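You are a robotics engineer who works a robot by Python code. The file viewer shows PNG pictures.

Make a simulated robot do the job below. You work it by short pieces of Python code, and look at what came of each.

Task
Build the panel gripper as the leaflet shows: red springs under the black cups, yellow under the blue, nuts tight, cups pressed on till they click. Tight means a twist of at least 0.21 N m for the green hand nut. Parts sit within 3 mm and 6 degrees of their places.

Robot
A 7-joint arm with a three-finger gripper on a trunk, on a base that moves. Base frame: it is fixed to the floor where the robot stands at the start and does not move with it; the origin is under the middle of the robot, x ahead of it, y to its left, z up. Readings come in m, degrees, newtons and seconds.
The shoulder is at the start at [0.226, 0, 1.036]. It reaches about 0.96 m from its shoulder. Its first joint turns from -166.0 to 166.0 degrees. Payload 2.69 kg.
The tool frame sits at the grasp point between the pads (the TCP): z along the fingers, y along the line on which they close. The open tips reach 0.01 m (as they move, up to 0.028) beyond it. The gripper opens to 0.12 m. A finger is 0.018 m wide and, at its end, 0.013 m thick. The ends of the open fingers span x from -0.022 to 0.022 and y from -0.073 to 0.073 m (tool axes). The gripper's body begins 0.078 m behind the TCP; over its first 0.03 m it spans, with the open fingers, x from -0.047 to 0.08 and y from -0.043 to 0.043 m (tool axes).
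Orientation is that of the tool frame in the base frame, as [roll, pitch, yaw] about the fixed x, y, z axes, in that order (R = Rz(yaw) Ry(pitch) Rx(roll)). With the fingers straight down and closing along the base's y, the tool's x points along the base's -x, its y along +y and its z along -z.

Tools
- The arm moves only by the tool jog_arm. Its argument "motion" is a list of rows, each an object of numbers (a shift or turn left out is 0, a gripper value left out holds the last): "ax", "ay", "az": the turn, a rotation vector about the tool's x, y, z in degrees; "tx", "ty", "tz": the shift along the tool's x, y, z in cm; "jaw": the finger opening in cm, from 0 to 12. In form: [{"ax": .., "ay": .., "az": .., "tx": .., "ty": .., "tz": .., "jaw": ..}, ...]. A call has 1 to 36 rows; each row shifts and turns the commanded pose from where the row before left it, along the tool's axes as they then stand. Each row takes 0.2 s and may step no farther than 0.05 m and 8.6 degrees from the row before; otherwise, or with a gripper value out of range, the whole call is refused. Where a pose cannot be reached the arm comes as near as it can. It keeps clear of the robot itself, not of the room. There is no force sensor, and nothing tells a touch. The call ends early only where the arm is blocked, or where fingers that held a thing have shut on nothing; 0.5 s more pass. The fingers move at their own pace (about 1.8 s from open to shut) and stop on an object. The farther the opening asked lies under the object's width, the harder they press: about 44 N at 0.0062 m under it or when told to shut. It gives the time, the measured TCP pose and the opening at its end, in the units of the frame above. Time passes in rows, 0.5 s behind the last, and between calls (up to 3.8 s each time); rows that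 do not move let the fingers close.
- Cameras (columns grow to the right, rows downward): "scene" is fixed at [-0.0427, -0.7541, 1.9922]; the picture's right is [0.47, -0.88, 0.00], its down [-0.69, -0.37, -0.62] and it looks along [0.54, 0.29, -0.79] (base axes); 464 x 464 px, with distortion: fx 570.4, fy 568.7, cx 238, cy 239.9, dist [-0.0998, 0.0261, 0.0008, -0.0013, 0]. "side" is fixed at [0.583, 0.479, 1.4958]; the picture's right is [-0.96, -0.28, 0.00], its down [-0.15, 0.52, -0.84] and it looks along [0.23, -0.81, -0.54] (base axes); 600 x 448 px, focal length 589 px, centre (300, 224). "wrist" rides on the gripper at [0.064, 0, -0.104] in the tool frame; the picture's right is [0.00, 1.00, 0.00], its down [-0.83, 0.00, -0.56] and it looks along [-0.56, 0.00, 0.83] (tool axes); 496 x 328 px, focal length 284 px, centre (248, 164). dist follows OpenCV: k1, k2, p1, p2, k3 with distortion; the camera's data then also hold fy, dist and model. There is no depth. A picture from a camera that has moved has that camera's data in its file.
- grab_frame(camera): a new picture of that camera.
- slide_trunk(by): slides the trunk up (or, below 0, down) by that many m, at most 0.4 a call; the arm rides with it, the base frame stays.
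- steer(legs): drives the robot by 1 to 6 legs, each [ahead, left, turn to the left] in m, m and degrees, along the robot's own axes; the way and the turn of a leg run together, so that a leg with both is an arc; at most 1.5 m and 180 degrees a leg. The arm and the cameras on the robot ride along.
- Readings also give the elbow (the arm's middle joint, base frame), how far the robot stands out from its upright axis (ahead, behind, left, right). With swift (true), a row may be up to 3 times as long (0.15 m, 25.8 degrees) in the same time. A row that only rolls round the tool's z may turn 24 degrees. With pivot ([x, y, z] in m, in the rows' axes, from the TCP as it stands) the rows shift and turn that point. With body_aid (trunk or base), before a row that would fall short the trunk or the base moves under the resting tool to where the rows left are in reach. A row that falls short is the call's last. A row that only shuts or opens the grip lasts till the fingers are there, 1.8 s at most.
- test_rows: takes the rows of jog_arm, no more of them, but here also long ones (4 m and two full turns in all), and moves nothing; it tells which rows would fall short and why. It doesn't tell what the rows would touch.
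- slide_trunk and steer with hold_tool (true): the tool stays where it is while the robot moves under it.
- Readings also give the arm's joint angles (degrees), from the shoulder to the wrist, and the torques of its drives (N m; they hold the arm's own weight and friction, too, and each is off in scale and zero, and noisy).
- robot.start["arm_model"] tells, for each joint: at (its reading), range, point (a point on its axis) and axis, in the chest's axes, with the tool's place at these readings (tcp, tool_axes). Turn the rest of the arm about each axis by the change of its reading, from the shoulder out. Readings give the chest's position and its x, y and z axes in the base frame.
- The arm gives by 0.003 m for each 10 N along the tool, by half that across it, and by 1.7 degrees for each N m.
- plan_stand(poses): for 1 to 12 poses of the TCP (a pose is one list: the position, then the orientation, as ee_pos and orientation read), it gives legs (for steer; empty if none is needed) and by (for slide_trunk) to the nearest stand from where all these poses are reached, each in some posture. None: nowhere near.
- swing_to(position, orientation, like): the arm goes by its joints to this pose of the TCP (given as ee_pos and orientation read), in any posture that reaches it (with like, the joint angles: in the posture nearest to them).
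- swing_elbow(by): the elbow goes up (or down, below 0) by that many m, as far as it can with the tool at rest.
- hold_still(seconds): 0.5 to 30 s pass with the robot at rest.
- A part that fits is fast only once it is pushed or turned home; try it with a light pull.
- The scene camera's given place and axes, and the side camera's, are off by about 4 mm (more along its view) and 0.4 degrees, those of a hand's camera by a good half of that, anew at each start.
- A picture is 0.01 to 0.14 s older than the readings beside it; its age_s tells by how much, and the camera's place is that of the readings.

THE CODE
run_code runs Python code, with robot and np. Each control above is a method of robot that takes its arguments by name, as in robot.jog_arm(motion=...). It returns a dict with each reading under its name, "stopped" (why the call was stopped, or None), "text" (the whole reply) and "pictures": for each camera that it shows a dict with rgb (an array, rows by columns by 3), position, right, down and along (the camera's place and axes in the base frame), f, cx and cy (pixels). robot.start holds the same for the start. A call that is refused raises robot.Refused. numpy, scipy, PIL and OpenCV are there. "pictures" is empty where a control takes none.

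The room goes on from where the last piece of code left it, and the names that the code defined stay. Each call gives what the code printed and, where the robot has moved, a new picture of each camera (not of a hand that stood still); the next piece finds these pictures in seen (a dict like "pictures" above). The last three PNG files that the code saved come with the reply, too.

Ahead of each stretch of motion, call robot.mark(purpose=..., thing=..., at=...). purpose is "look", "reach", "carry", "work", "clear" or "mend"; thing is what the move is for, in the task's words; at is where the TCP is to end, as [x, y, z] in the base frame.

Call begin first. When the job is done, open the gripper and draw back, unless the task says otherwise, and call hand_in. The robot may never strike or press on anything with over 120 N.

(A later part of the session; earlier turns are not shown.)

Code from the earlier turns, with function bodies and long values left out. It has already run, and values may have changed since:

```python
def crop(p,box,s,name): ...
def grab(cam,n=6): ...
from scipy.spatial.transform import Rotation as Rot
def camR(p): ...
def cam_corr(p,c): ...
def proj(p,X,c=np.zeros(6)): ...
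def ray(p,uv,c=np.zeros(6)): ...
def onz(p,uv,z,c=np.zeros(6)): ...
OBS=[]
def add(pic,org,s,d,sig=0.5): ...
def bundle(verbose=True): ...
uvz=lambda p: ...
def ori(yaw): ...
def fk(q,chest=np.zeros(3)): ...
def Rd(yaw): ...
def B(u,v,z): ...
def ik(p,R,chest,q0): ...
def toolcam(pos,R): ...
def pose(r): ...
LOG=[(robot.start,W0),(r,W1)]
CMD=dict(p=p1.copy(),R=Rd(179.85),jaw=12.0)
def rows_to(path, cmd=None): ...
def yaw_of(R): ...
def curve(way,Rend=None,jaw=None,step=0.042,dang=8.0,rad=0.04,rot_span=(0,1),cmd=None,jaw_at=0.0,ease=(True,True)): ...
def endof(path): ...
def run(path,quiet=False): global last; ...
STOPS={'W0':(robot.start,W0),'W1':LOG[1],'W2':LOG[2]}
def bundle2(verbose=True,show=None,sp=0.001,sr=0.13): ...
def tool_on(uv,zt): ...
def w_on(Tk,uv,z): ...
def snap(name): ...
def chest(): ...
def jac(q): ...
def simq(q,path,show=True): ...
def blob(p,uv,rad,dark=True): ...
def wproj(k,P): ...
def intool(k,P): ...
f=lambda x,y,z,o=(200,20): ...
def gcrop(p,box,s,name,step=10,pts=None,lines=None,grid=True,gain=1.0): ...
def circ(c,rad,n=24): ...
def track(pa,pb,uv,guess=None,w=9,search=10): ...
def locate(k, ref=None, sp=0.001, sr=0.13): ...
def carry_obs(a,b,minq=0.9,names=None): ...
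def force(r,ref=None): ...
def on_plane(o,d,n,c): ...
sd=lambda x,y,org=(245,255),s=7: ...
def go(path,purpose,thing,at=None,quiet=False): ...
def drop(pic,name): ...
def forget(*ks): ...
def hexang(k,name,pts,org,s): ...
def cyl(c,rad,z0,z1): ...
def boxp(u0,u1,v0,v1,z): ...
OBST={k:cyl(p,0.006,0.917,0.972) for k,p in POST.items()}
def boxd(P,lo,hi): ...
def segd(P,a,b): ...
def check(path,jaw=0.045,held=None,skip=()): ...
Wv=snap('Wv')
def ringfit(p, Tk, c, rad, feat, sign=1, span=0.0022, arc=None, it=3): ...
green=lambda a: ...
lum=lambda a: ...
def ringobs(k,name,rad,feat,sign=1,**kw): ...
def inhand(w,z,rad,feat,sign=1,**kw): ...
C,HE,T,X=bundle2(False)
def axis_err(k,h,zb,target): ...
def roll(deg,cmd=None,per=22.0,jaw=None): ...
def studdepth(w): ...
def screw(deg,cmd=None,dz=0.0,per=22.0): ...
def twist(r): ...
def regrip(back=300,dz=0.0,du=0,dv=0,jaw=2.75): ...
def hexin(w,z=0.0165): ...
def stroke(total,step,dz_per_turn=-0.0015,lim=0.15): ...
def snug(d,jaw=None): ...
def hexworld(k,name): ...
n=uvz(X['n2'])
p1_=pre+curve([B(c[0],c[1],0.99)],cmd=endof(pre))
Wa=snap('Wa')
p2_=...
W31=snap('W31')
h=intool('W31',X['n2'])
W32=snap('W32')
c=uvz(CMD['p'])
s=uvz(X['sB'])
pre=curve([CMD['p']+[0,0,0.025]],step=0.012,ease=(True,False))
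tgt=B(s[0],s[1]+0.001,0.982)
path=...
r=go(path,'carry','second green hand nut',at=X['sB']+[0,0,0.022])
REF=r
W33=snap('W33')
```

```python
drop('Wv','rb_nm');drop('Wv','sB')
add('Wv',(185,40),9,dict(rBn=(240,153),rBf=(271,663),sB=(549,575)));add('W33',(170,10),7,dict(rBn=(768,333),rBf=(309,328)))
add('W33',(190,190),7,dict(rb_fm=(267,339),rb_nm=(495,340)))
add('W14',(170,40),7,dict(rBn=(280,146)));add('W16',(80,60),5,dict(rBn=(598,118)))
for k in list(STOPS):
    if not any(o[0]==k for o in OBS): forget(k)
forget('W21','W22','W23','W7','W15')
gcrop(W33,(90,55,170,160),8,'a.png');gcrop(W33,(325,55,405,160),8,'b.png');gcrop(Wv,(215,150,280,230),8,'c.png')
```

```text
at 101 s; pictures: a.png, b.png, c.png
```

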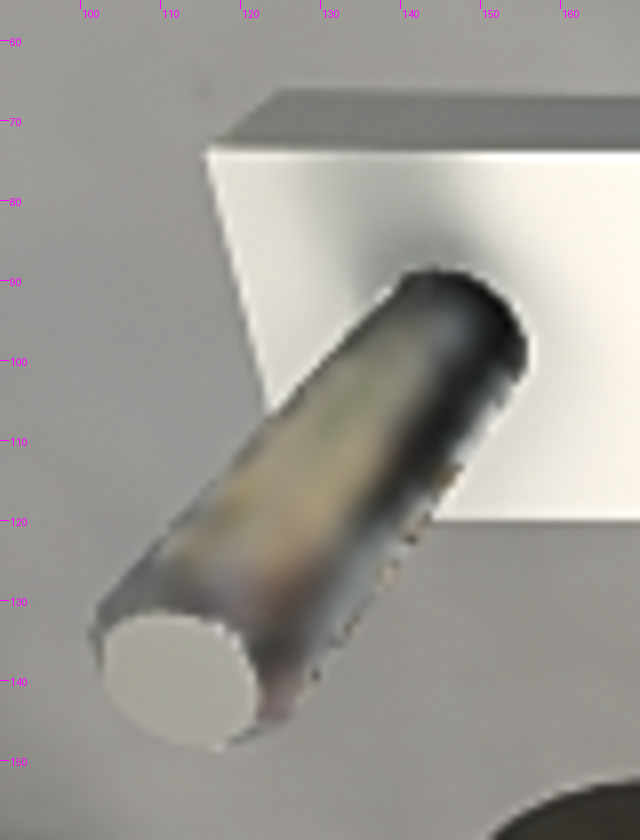

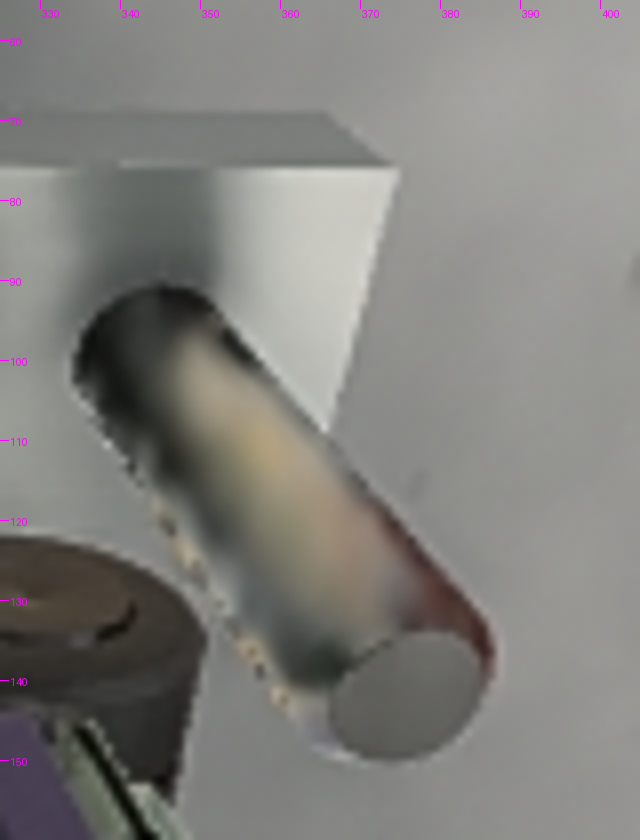

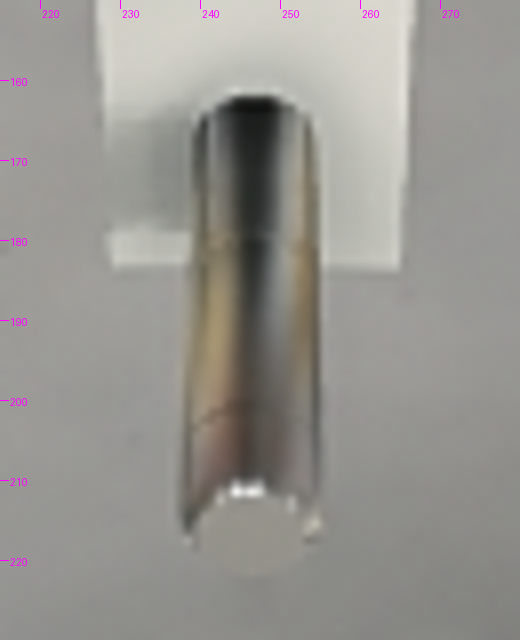

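```python
add('W33',(90,55),8,dict(pBf=(180,679),B_fm=(205,147)));add('W33',(325,55),8,dict(pBn=(408,695),B_nm=(400,168)))
add('Wv',(215,150),8,dict(pBf=(251,537),B_fm=(110,268)))
C,HE,T,X=bundle2(False);print(HE['position'])
for k in ['sB','pBf','B_fm','rBn','rBf','rb_nm','rb_fm','sA','pAf']: print(k,uvz(X[k]))
pBn=w_on(T['W33'],(325+408/8,55+695/8),X['pBf'][2]);print('pBn',uvz(pBn),'mid',uvz((pBn+X['pBf'])/2))
hn,_=inhand(W32,0.0175,0.008,green)
e=axis_err('W33',hn,0.039,X['sB']);print(uvz(T['W33'][0]-CMD['p']))
```

```text
[ 0.0673  0.0009 -0.1078]
sB [ 0.7467 -0.1221  0.9397]
pBf [ 0.8092 -0.1218  0.9726]
B_fm [ 0.8249 -0.1366  0.9183]
rBn [ 0.7266 -0.1451  0.91  ]
rBf [ 0.7664 -0.145   0.9105]
rb_nm [0.7326 0.0059 0.9191]
rb_fm [0.7612 0.0055 0.9201]
sA [0.7474 0.1079 0.9401]
pAf [0.8475 0.1087 0.9721]
pBn [ 0.6851 -0.1223  0.9726] mid [ 0.7472 -0.122   0.9726]
in hand [-0.07  0.54 17.5 ] r 7.99 [247.3  134.87] e 0.05
W33 target - part (u,v,z) mm [ 0.79 -1.38 -2.91]
[-0.0003 -0.     -0.0004]
at 101 s; pictures: none, as the robot has not moved
```

```python
def fvec(r,ref):
    J=jac(r['joint angles']);Jp=J[:3]+np.cross(J[3:].T,[0,0,-0.028]).T
    dd=np.array(r['joint torques'])-np.array(ref['joint torques']);w=np.array([1,1,1,1.5,5,5,0])
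    return -np.linalg.lstsq(Jp.T*w[:,None],dd*w,rcond=None)[0]
a=CMD['p']+e*[1,1,0]+[0,0,-0.0015]
r=run([(a,CMD['R'],None)]+[(a+[0,0,-z],CMD['R'],None) for z in (0.002,0.005,0.008)]);force(r,REF);F=fvec(r,REF)
if F[2]<5 and np.linalg.norm(F[:2])<7:
    a=CMD['p']+F*[0.00015,0.00015,0];a[2]=0.9595
    r=run(curve([a],step=0.005,ease=(False,True)));force(r,REF)
W34=snap('W34');locate('W34');studdepth(W34)
```

```text
stopped None | cmd [ 0.6578 -0.3756  0.9725] -110.0 | read [0.6583, -0.3746, 0.9728] [179.9, -0.1, -109.8] open 0.0313
  q [-50.1, 108.4, 68.4, 127.6, -117.8, -94.8, -152.6] tau [0.58, 11.62, -8.35, -4.1, -0.06, -0.29, -0.12]
side force on tool (u,v) [0.6 0.2] twist -0.02 | change of force (u,v,z) [ 0.2 -0.2  0.1]
stopped None | cmd [ 0.6578 -0.3756  0.9595] -110.0 | read [0.6577, -0.3741, 0.9619] [179.9, -0.1, -109.8] open 0.0313
  q [-50.1, 107.7, 69.7, 128.7, -116.5, -94.0, -153.0] tau [1.99, 10.59, -6.61, -3.26, 0.07, 0.02, -0.11]
side force on tool (u,v) [-0.4  1. ] twist -0.01 | change of force (u,v,z) [-0.8  0.8  6.8]
W34 pose uvz [ 0.7466 -0.1208  0.9619] [ 179.9    -0.04 -109.78] minus cmd [-1.   1.3  2.4]
profile {124: 246, 125: 251, 126: 252, 127: 253, 128: 253, 129: 253, 130: 253, 131: 253, 132: 253, 133: 253, 134: 253, 135: 253, 136: 254, 137: 89, 138: 49, 139: 55, 140: 50, 141: 40, 142: 38, 143: 103, 144: 126, 145: 250, 146: 251, 147: 253, 148: 142, 149: 141}
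at 103 s; pictures: scene, wrist, side
```

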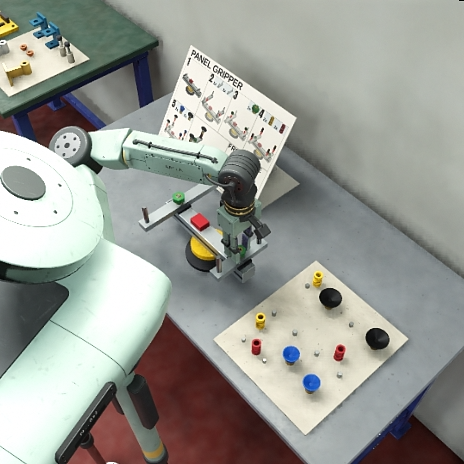

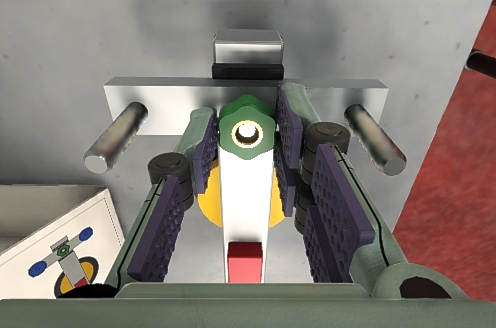

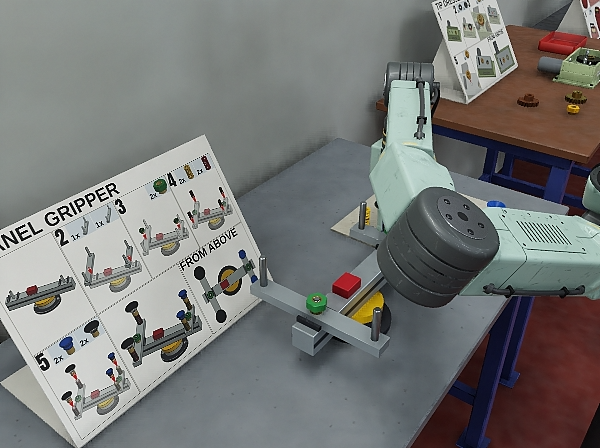

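```python
path=screw(315,dz=-0.0005,per=21);path=[(q+B(-0.0003,-0.0002,0),Q,j) for q,Q,j in path]
r=go(path,'work','second green hand nut');force(r,REF)
W35=snap('W35');inhand(W35,0.0175,0.008,green);studdepth(W35);print(hexin(W35),r['elbow'])
gcrop(W35,(200,85,300,175),6,'c.png',gain=1.5)
```

```text
stopped None | cmd [ 0.6574 -0.3757  0.959 ] -65.0 | read [0.6576, -0.3748, 0.9616] [179.9, 0.0, -64.8] open 0.0313
  q [-46.0, 97.4, 65.6, 128.9, -111.7, -103.8, 157.3] tau [2.23, 12.72, -8.2, -3.7, 0.27, 0.45, -0.06]
side force on tool (u,v) [-1.7  2.2] twist 0.04 | change of force (u,v,z) [-1.9  2.   1.4]
in hand [ 0.02  0.45 17.5 ] r 8.08 [247.12 134.7 ] e 0.05
profile {124: 60, 125: 105, 126: 109, 127: 105, 128: 102, 129: 100, 130: 99, 131: 96, 132: 97, 133: 91, 134: 89, 135: 87, 136: 88, 137: 94, 138: 22, 139: 2, 140: 6, 141: 4, 142: 14, 143: 69, 144: 79, 145: 111, 146: 121, 147: 126, 148: 67, 149: 64}
0.015637414566977 [0.6072, -0.03, 1.0968]
at 107 s; pictures: scene, wrist, side, c.png
```

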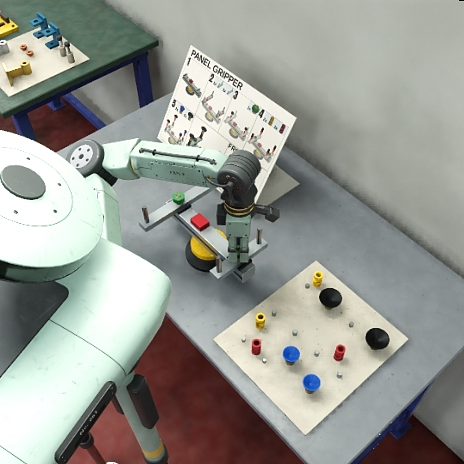

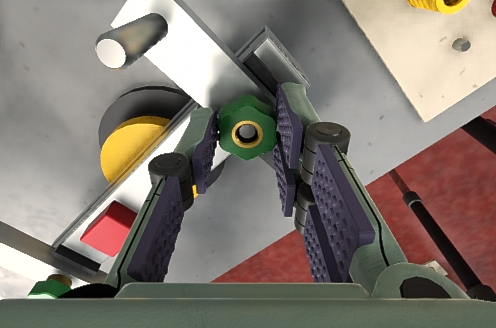

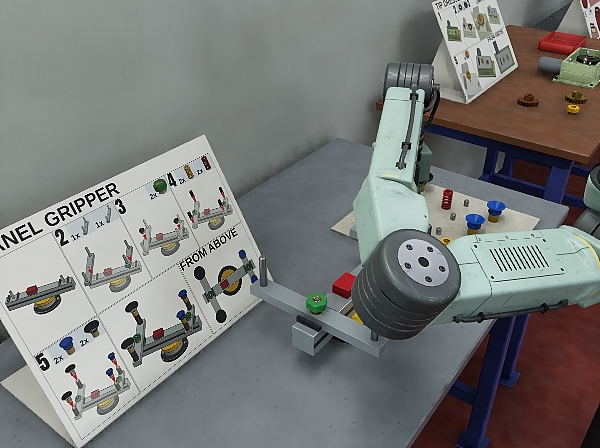

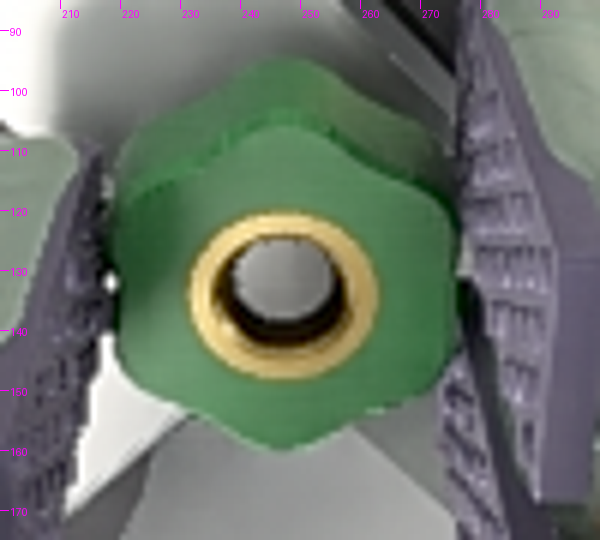

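```python
for i in range(3):
    p=regrip(300,0,-0.0001 if i==0 else 0,0.0002 if i==0 else 0)
    r=run(p+screw(300,endof(p),dz=-0.00125,per=21.5));force(r,REF)
    w=grab('wrist',3);inhand(w,0.0172,0.008,green);studdepth(w);hx=hexin(w);print('hex',hx)
    gcrop(w,(200,85,300,175),5,'abc'[i]+'.png',gain=1.5)
    if r['stopped'] or twist(r)>0.14 or abs(hx-1.5)>4: break
```

```text
stopped None | cmd [ 0.6574 -0.3755  0.9578] -65.0 | read [0.6572, -0.3737, 0.9589] [-179.9, 0.1, -64.8] open 0.0307
  q [-45.9, 97.3, 65.5, 129.1, -111.4, -104.0, 157.2] tau [1.25, 11.6, -7.18, -2.17, 0.04, -0.07, -0.14]
side force on tool (u,v) [-0.1  0.7] twist -0.04 | change of force (u,v,z) [-0.1  0.6  6.3]
in hand [-0.1   0.42 17.2 ] r 8.05 [247.06 135.2 ] e 0.02
profile {124: 108, 125: 47, 126: 127, 127: 117, 128: 111, 129: 110, 130: 109, 131: 106, 132: 106, 133: 101, 134: 100, 135: 97, 136: 96, 137: 94, 138: 98, 139: 79, 140: 16, 141: 1, 142: 1, 143: 24, 144: 91, 145: 86, 146: 123, 147: 122, 148: 92, 149: 61}
hex 0.1579191335875905
stopped None | cmd [ 0.6574 -0.3755  0.9565] -65.0 | read [0.6564, -0.376, 0.9584] [-180.0, 0.1, -65.0] open 0.0307
  q [-45.9, 97.2, 65.8, 129.1, -111.3, -103.8, 157.3] tau [2.78, 11.84, -8.62, -2.68, -0.26, 0.53, -0.08]
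side force on tool (u,v) [0.1 3.3] twist 0.02 | change of force (u,v,z) [0.  3.3 1.8]
in hand [-0.32  0.42 17.2 ] r 8.05 [247.07 135.58] e 0.04
profile {124: 161, 125: 45, 126: 22, 127: 118, 128: 136, 129: 129, 130: 126, 131: 123, 132: 120, 133: 117, 134: 114, 135: 111, 136: 109, 137: 106, 138: 103, 139: 104, 140: 115, 141: 45, 142: 1, 143: 14, 144: 71, 145: 70, 146: 110, 147: 112, 148: 112, 149: 61}
hex 0.0834402211291559
stopped None | cmd [ 0.6574 -0.3755  0.9553] -65.0 | read [0.6585, -0.3751, 0.9579] [-179.8, 0.1, -64.6] open 0.0307
  q [-46.5, 98.6, 66.6, 129.3, -111.7, -102.3, 157.6] tau [0.98, 11.61, -8.26, -2.63, 0.17, 0.18, -0.12]
side force on tool (u,v) [-0.9  1.4] twist -0.02 | change of force (u,v,z) [-0.9  1.2  3.8]
in hand [-0.56  0.43 17.2 ] r 8.07 [247.08 136.01] e 0.04
profile {124: 195, 125: 65, 126: 4, 127: 2, 128: 62, 129: 174, 130: 148, 131: 141, 132: 139, 133: 136, 134: 133, 135: 128, 136: 125, 137: 121, 138: 119, 139: 116, 140: 114, 141: 117, 142: 120, 143: 28, 144: 26, 145: 68, 146: 88, 147: 124, 148: 126, 149: 72}
hex 1.7555159514346554
at 129 s; pictures: scene, wrist, side, a.png, b.png, c.png
```

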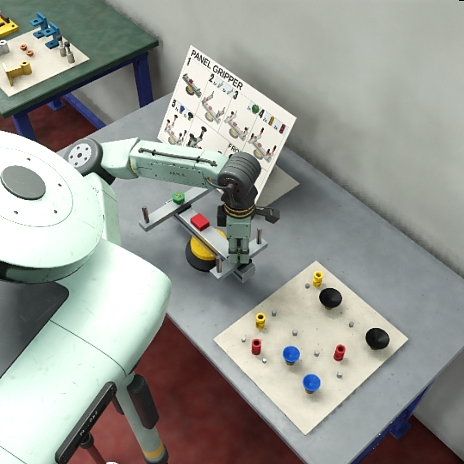

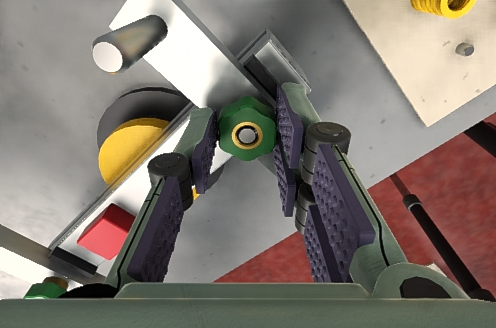

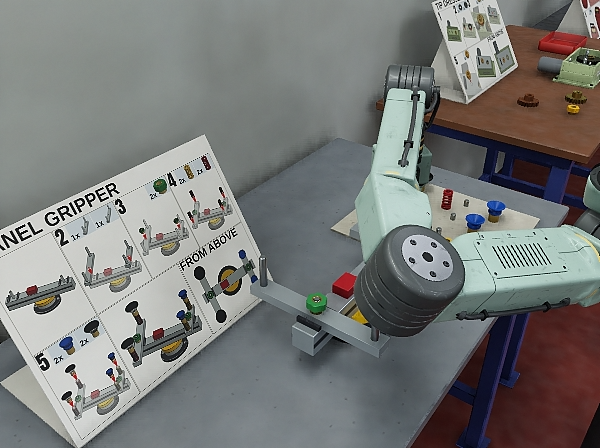

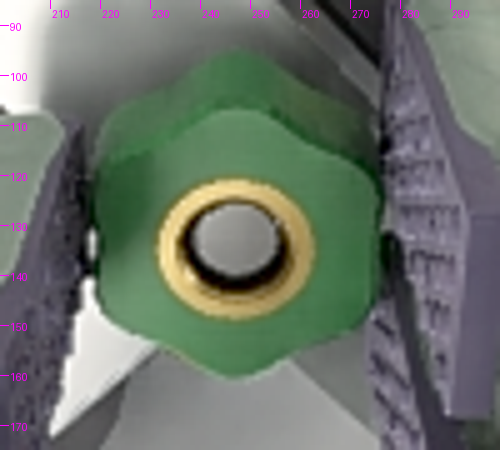

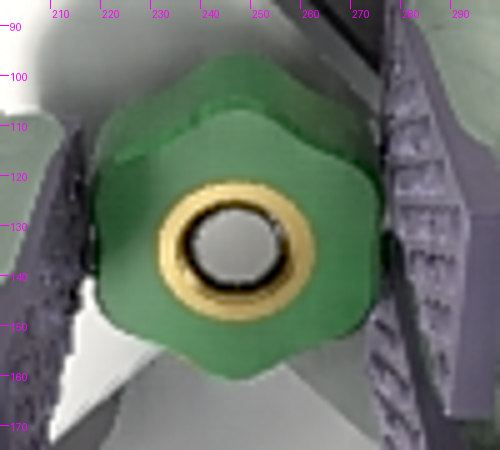

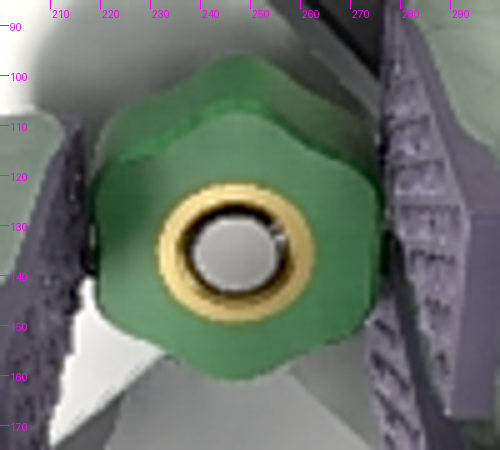

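```python
p=regrip(300)
r=run(p+screw(190,endof(p),dz=-0.0006,per=21.5));force(r,REF);print(hexin(LOG[-1][1]))
if twist(r)<0.14: hit=stroke(100,20,lim=0.13)
W36=snap('W36');inhand(W36,0.0165,0.008,green);studdepth(W36);gcrop(W36,(200,85,300,175),6,'c.png',gain=1.5)
```

```text
stopped None | cmd [ 0.6574 -0.3755  0.9547] 45.0 | read [0.6574, -0.3744, 0.9554] [180.0, 0.2, 45.1] open 0.0307
  q [-48.2, 102.3, 68.1, 129.2, -113.7, -98.4, 49.6] tau [1.22, 11.64, -6.82, -3.06, -0.12, -0.03, -0.09]
side force on tool (u,v) [0.4 1.1] twist 0.01 | change of force (u,v,z) [0.1 0.8 5.3]
1.736647774749871
20 twist 0.06 hex 2.0 open 0.0307 lag 0.3 z 0.9553 q7 69.3 | side force on tool (u,v) [-2.  2.] twist 0.05 | change of force (u,v,z) [-2.2  1.9  6.5]
40 twist 0.20 hex 1.5 open 0.0307 lag 0.4 z 0.9553 q7 89.3 | side force on tool (u,v) [-2.3  2. ] twist 0.19 | change of force (u,v,z) [-2.5  2.   5.8]
in hand [-0.   0.5 16.5] r 7.80 [247.22 135.7 ] e 0.05
profile {124: 63, 125: 25, 126: 30, 127: 9, 128: 11, 129: 59, 130: 57, 131: 54, 132: 54, 133: 54, 134: 54, 135: 54, 136: 54, 137: 55, 138: 55, 139: 56, 140: 56, 141: 58, 142: 61, 143: 23, 144: 63, 145: 65, 146: 58, 147: 60, 148: 59, 149: 38}
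at 137 s; pictures: scene, wrist, side, c.png
```

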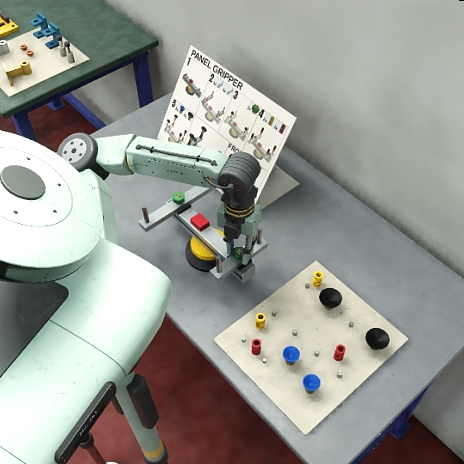

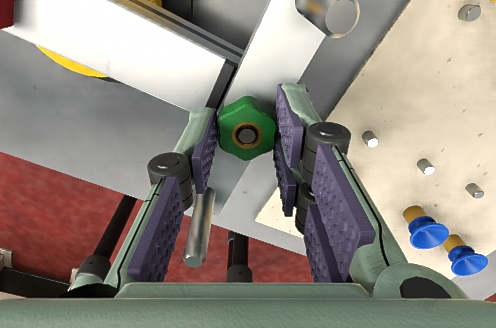

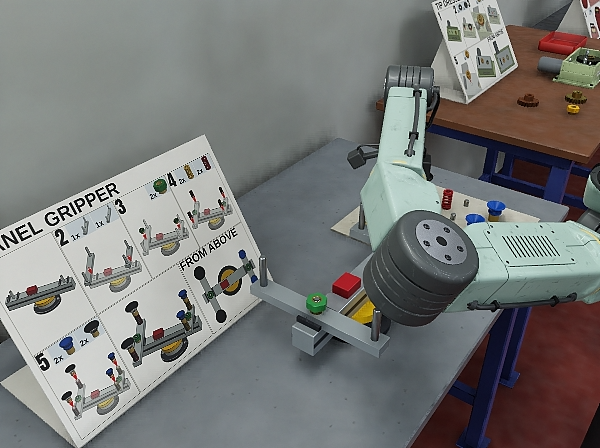

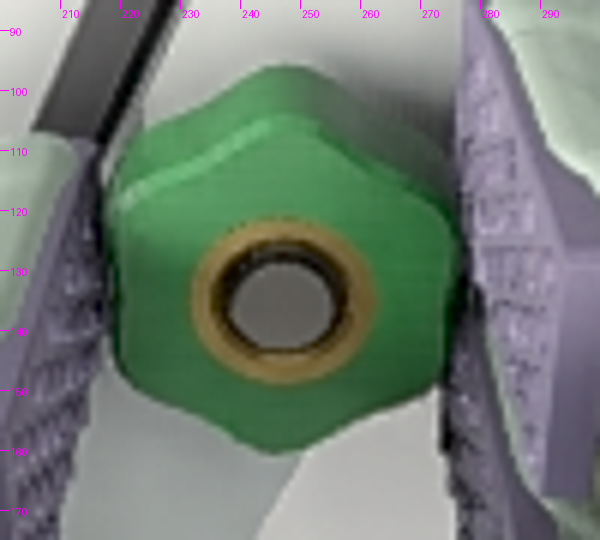

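```python
w=snug(9,2.0);gcrop(w,(200,85,300,175),6,'c.png',gain=1.5)
```

```text
twist 0.27 hex 1.6 open 0.0307 lag 1.0 q7 97.5 | side force on tool (u,v) [-2.2  1.2] twist 0.26 | change of force (u,v,z) [-2.3  1.1  5.9]
at 138 s; pictures: scene, wrist, side, c.png
```

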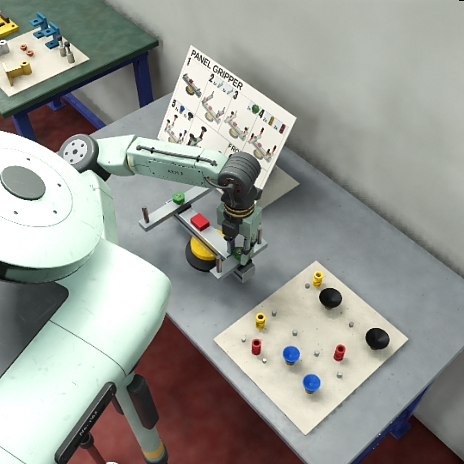

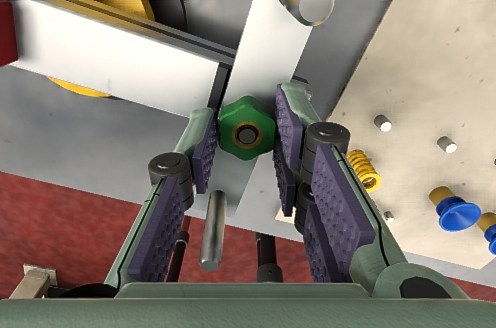

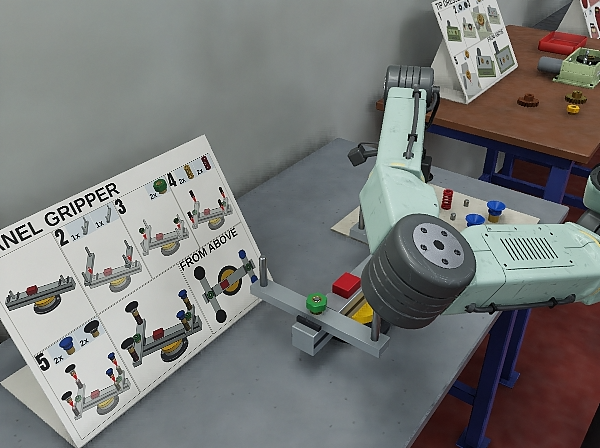

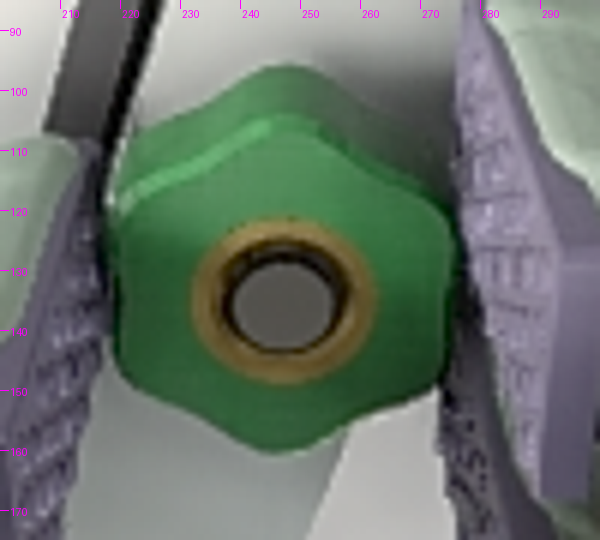

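```python
w=snug(8);gcrop(w,(200,85,300,175),6,'c.png',gain=1.5)
```

```text
twist 0.48 hex -2.1 open 0.0307 lag 1.2 q7 106.0 | side force on tool (u,v) [-1.5  1.4] twist 0.47 | change of force (u,v,z) [-1.5  1.4  6.5]
at 139 s; pictures: scene, wrist, side, c.png
```

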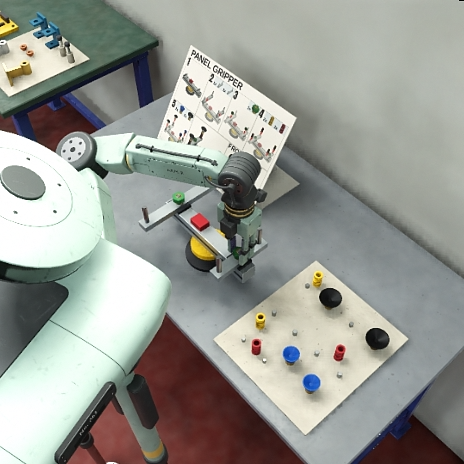

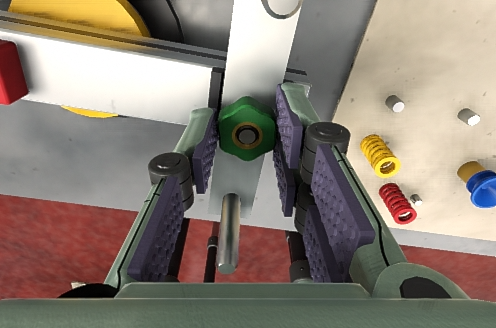

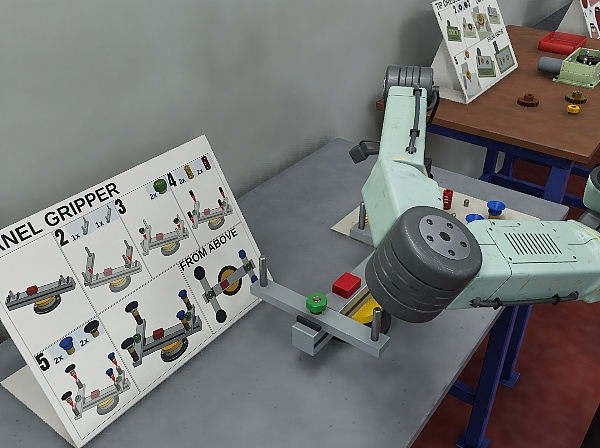

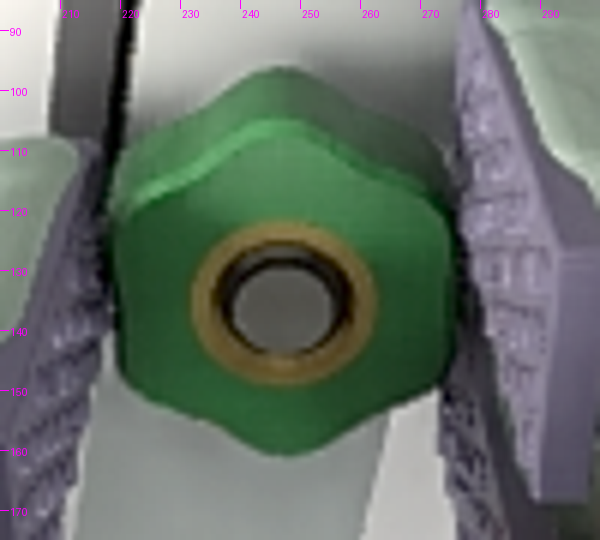

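```python
OBST['n2']=cyl(X['sB'],0.017,0.918,0.94)
YW=69.55
a=CMD['p']+[0,0,0.0015]
pre=[(a,CMD['R'],4.1)]
c=uvz(a);n=uvz(X['y2'])
p1_=pre+curve([B(c[0],c[1],0.99)],cmd=endof(pre))
p2_=curve([B(c[0]-0.003,c[1]-0.05,1.01),B(n[0],n[1],0.99),B(n[0],n[1],0.905)],Rd(YW),rad=0.05,cmd=endof(p1_),jaw=3.6,jaw_at=0.3)
check(p1_+p2_,jaw=0.04,skip=['y2','n2','sB'])
```

```text
16 rows; q end [ -33.  132.   85.  137. -124.  -64.   13.] elbow [0.594 0.065 1.279] | nearest [(('tips', 'barB'), 8), (('tips', 'beam'), 18), (('tips', 'r1'), 19), (('tips', 'Bn'), 22), (('knuckle', 'Bf'), 31)] | arm (106, 'An')
every row is in reach
at 139 s; pictures: scene, wrist, side
```

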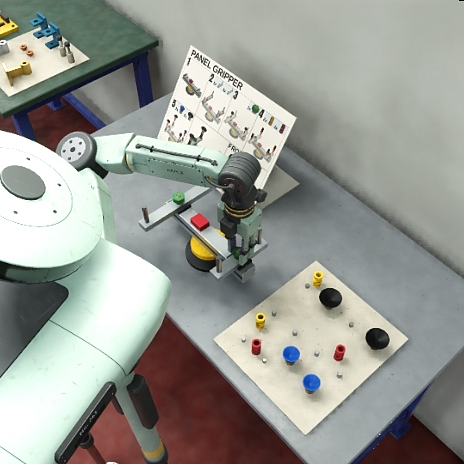

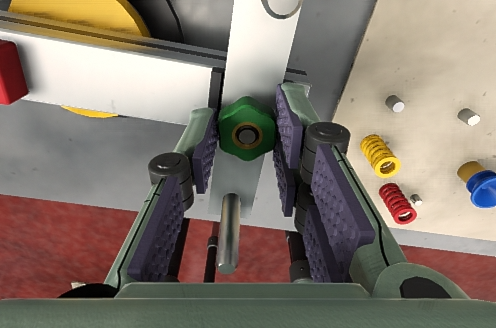

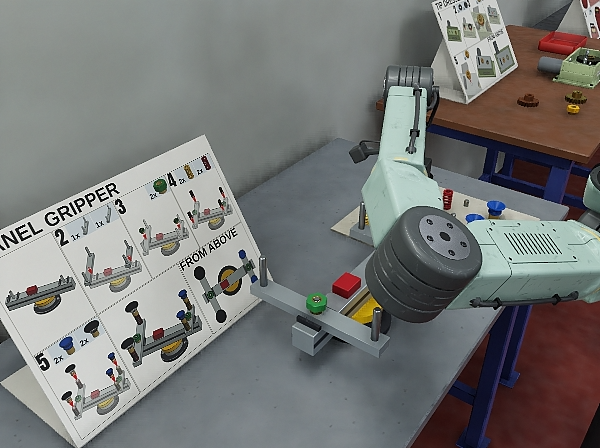

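```python
def simq(q,path,show=True,q2=97):
    q=np.array(q,float);out=[]
    for P,Q,_ in path:
        for it in range(8):
            p,R,pts=fk(q,chest());e=np.r_[P-p,Rot.from_matrix(Q@R.T).as_rotvec(),np.radians(q2-q[1])]
            q=q+np.degrees(np.linalg.pinv(np.r_[jac(q),[[0,1,0,0,0,0,0]]])@e)*(0.4 if it<5 else 1)
        out.append((q.copy(),uvz(pts[3])))
    return out
check(p1_+p2_+[(B(n[0],n[1],0.87),Rd(YW),None)],jaw=0.036,skip=['y2','n2','sB'])
go(p1_,'clear','second green hand nut',quiet=True);Wb=snap('Wb');locate('Wb')
r=go(p2_,'reach','yellow spring',at=X['y2']+[0,0,0.006])
W37=snap('W37');locate('W37');ringobs('W37','y2',0.0064,lum);locate('W37');print(intool('W37',X['y2']),last['elbow'])
gcrop(Wb,(0,0,496,300),2.5,'b.png');gcrop(W37,(0,0,496,300),2.5,'a.png',pts=wproj('W37',[X[k] for k in ['y1','y2','r1','r2','k1','k2','b1','b2']]))
```

```text
17 rows; q end [ -26.   97.   79.  138. -103.  -92.   -2.] elbow [0.676 0.108 1.087] | nearest [(('tips', 'barB'), 8), (('knuckle', 'r1'), 13), (('tips', 'r1'), 16), (('tips', 'beam'), 18), (('tips', 'Bn'), 23)] | arm (32, 'An')
every row is in reach
Wb pose uvz [ 0.7456 -0.1229  0.991 ] [179.97   0.08 -11.54] minus cmd [-1.5 -0.7  1. ]
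stopped None | cmd [ 0.5645 -0.48    0.905 ] 69.55 | read [0.5656, -0.4799, 0.9067] [-179.8, 0.0, 70.3] open 0.0356
  q [-28.2, 105.9, 75.8, 136.6, -111.1, -88.0, -0.4] tau [0.92, 10.58, -7.44, -2.84, 0.15, -0.1, -0.1]
W37 pose uvz [ 0.6966 -0.2529  0.9065] [-179.89   -0.05   70.23] minus cmd [-0.  -0.4  1.5]
W37 y2 [-0.3 -0.4  0. ] r 6.37 [246.4 114. ] e 0.06
W37 pose uvz [ 0.6968 -0.2525  0.9064] [-179.9    -0.06   70.24] minus cmd [ 0.1 -0.   1.4]
[-0.     -0.0001  0.0425] [0.6551, -0.1309, 1.1421]
at 143 s; pictures: scene, wrist, side, b.png, a.png
```

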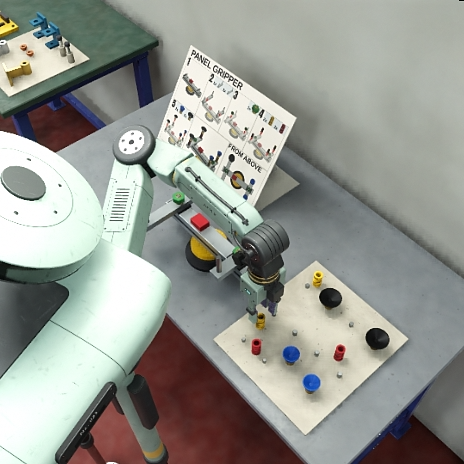

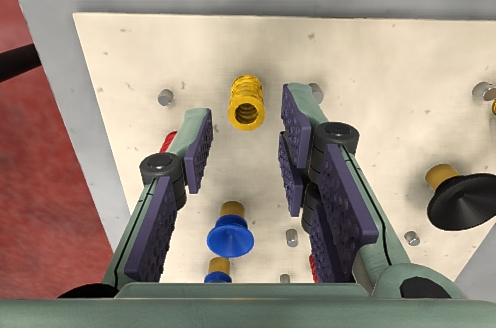

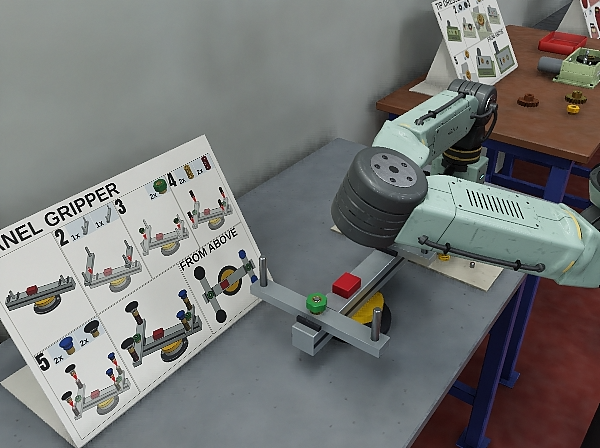

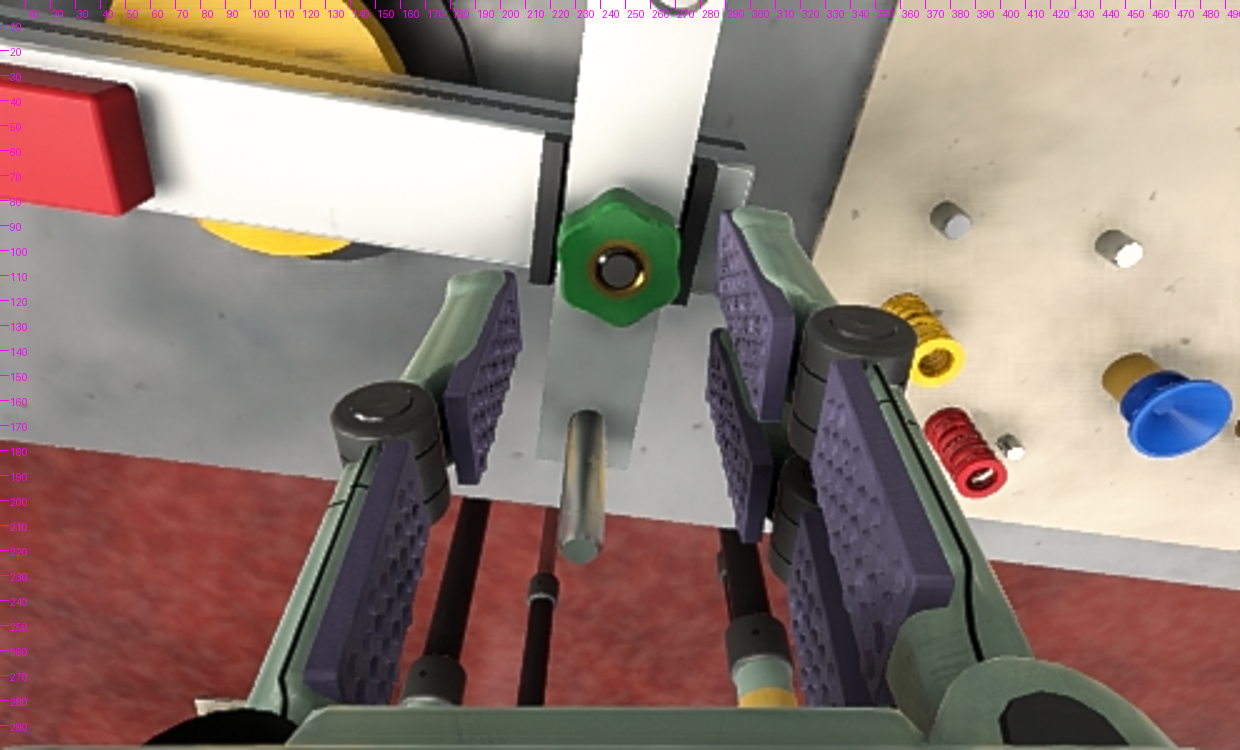

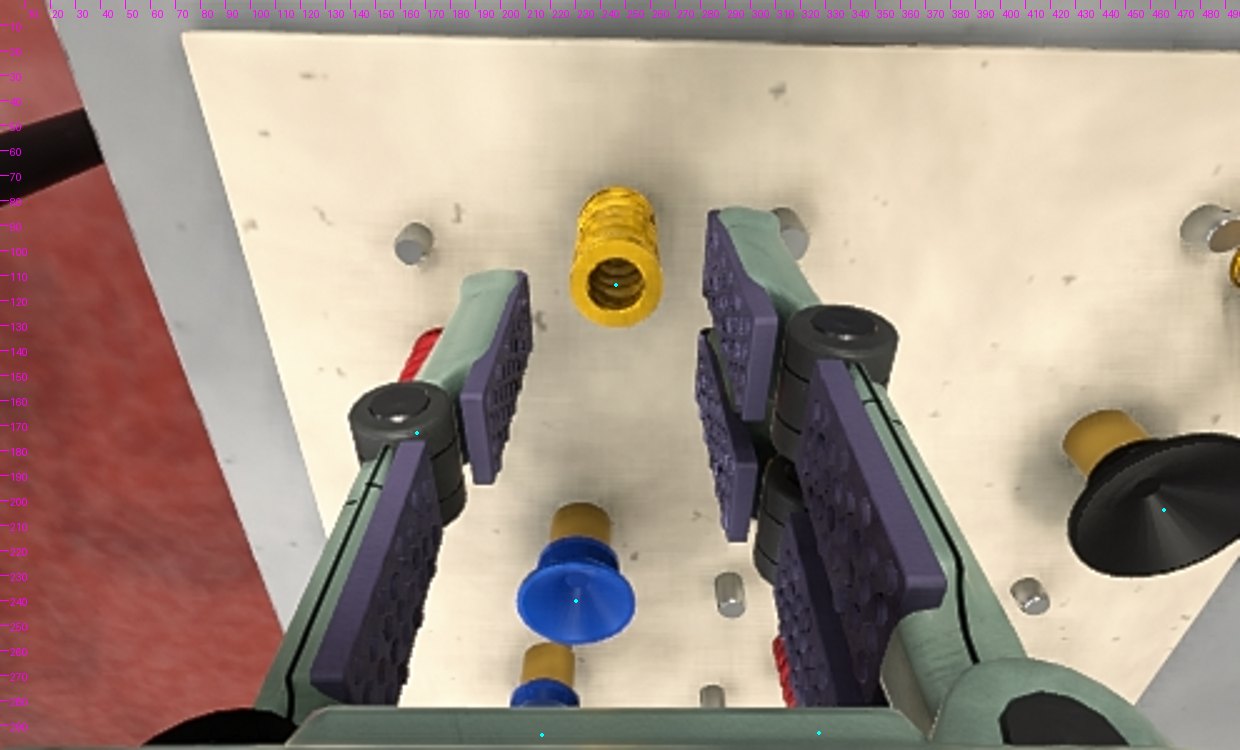

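```python
CMD['R']=Rd(70.15)
h=intool('W37',X['y2'])
tgt=CMD['p']+CMD['R']@np.array([h[0],h[1]-0.0003,h[2]-0.007])
r=run(curve([tgt],step=0.022)+[(tgt,CMD['R'],1.6)]);force(r)
W38=snap('W38');locate('W38');hs,_=inhand(W38,0.007,0.0064,lum)
gcrop(W38,(190,80,310,190),7,'a.png')
# landmarks on the build
X['nB']=X['sB']-[0,0,0.0008];X['nA']=X['sA']-[0,0,0.0008];X['pBn']=pBn
locate('Wa');ringobs('Wb','nB',0.008,green);ringobs('Wa','nA',0.008,green);ringobs('Wb','y2',0.0064,lum);ringobs('Wb','r1',0.0064,lum);ringobs('Wb','sB',0.004,lum,-1,span=0.0015);ringobs('Wa','sA',0.004,lum,-1,span=0.0015)
locate('Wb')
gcrop(Wb,(205,70,295,235),7,'b.png',pts=wproj('Wb',np.r_[circ(X['pBn'],0.0043),circ(X['sB'],0.004),[X['rBf'],X['rBn']]]))
```

```text
stopped None | cmd [ 0.5642 -0.4799  0.8695] 70.15 | read [0.5644, -0.4801, 0.8708] [180.0, 0.1, 70.0] open 0.0204
  q [-27.5, 103.5, 81.4, 138.4, -105.4, -85.6, -1.5] tau [1.1, 11.11, -7.58, -2.21, 0.09, -0.16, -0.14]
side force on tool (u,v) [0.  0.3] twist -0.04
W38 pose uvz [ 0.6963 -0.2532  0.871 ] [179.98   0.06  70.05] minus cmd [ 0.  -0.6  1.5]
in hand [0.58 0.24 7.  ] r 6.43 [246.59 144.35] e 0.16
Traceback (most recent call last):
  File "code69", line 10, in <module>
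    locate('Wa');ringobs('Wb','nB',0.008,green);ringobs('Wa','nA',0.008,green);ringobs('Wb','y2',0.0064,lum);ringobs('Wb','r1',0.0064,lum);ringobs('Wb','sB',0.004,lum,-1,span=0.0015);ringobs('Wa','sA',0.004,lum,-1,span=0.0015)
    ~~~~~~^^^^^^
  File "code22", line 20, in locate
    rr,w=STOPS[k];p,R=pose(rr);oo=[o for o in OBS if o[0]==k and o[1] in X]
         ~~~~~^^^
KeyError: 'Wa'
at 145 s; pictures: scene, wrist, side, a.png
```

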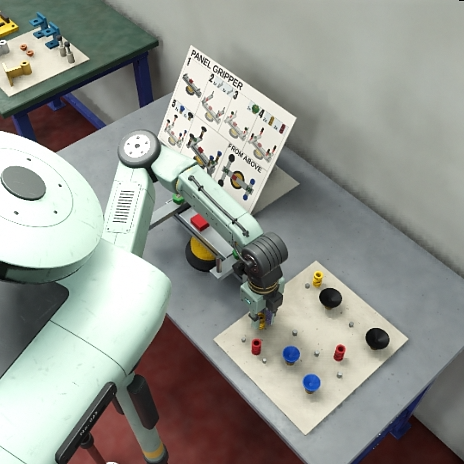

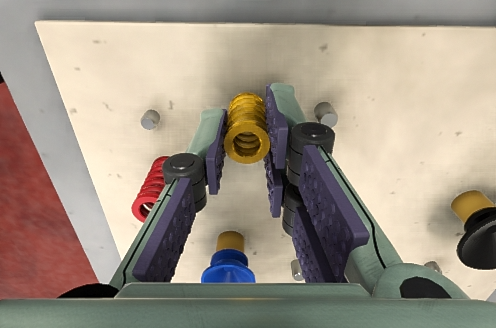

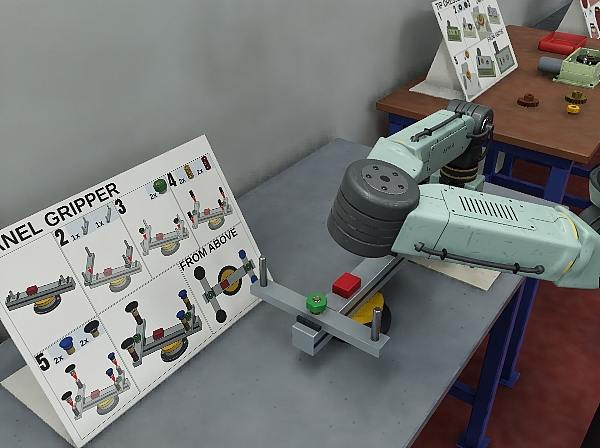

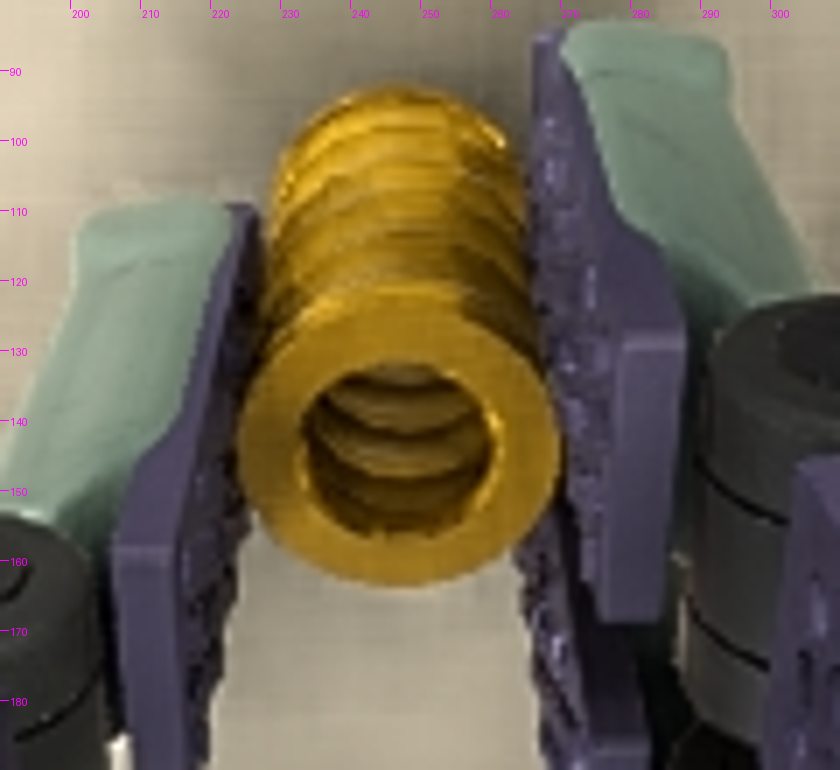

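```python
ringobs('Wb','nB',0.008,green);ringobs('Wb','y2',0.0064,lum);ringobs('Wb','r1',0.0064,lum);ringobs('Wb','sB',0.004,lum,-1,span=0.0015)
locate('Wb')
gcrop(Wb,(205,70,295,235),7,'b.png',pts=wproj('Wb',np.r_[circ(X['pBn'],0.0043),circ(X['sB'],0.004),[X['rBf'],X['rBn']]]))
gcrop(W38,(190,80,310,190),7,'a.png',pts=proj(HE,np.r_[circ([0.0004,0.0003,0.0073],0.0106),circ([0.0004,0.0003,0.0473],0.0106)]))
gcrop(W37,(200,60,300,150),7,'c.png',pts=wproj('W37',np.r_[circ(X['y2'],0.0106),circ(X['y2']-[0,0,0.04],0.0106)]))
```

```text
Wb nB [-1.9 -0.9  0. ] r 7.81 [247.7 108.1] e 0.09
Wb y2 [-2. -1.  0.] r 6.29 [374.5 145.4] e 0.10
Wb r1 [-1.7 -1.   0. ] r 6.32 [392.8 191.8] e 0.19
Wb sB [-1.  -0.7  0. ] r 4.60 [247.  107.3] e 0.28
Wb pose uvz [ 0.7469 -0.1215  0.9907] [179.98   0.05 -11.55] minus cmd [ 50.6 131.  121.1]
at 145 s; pictures: b.png, a.png, c.png
```

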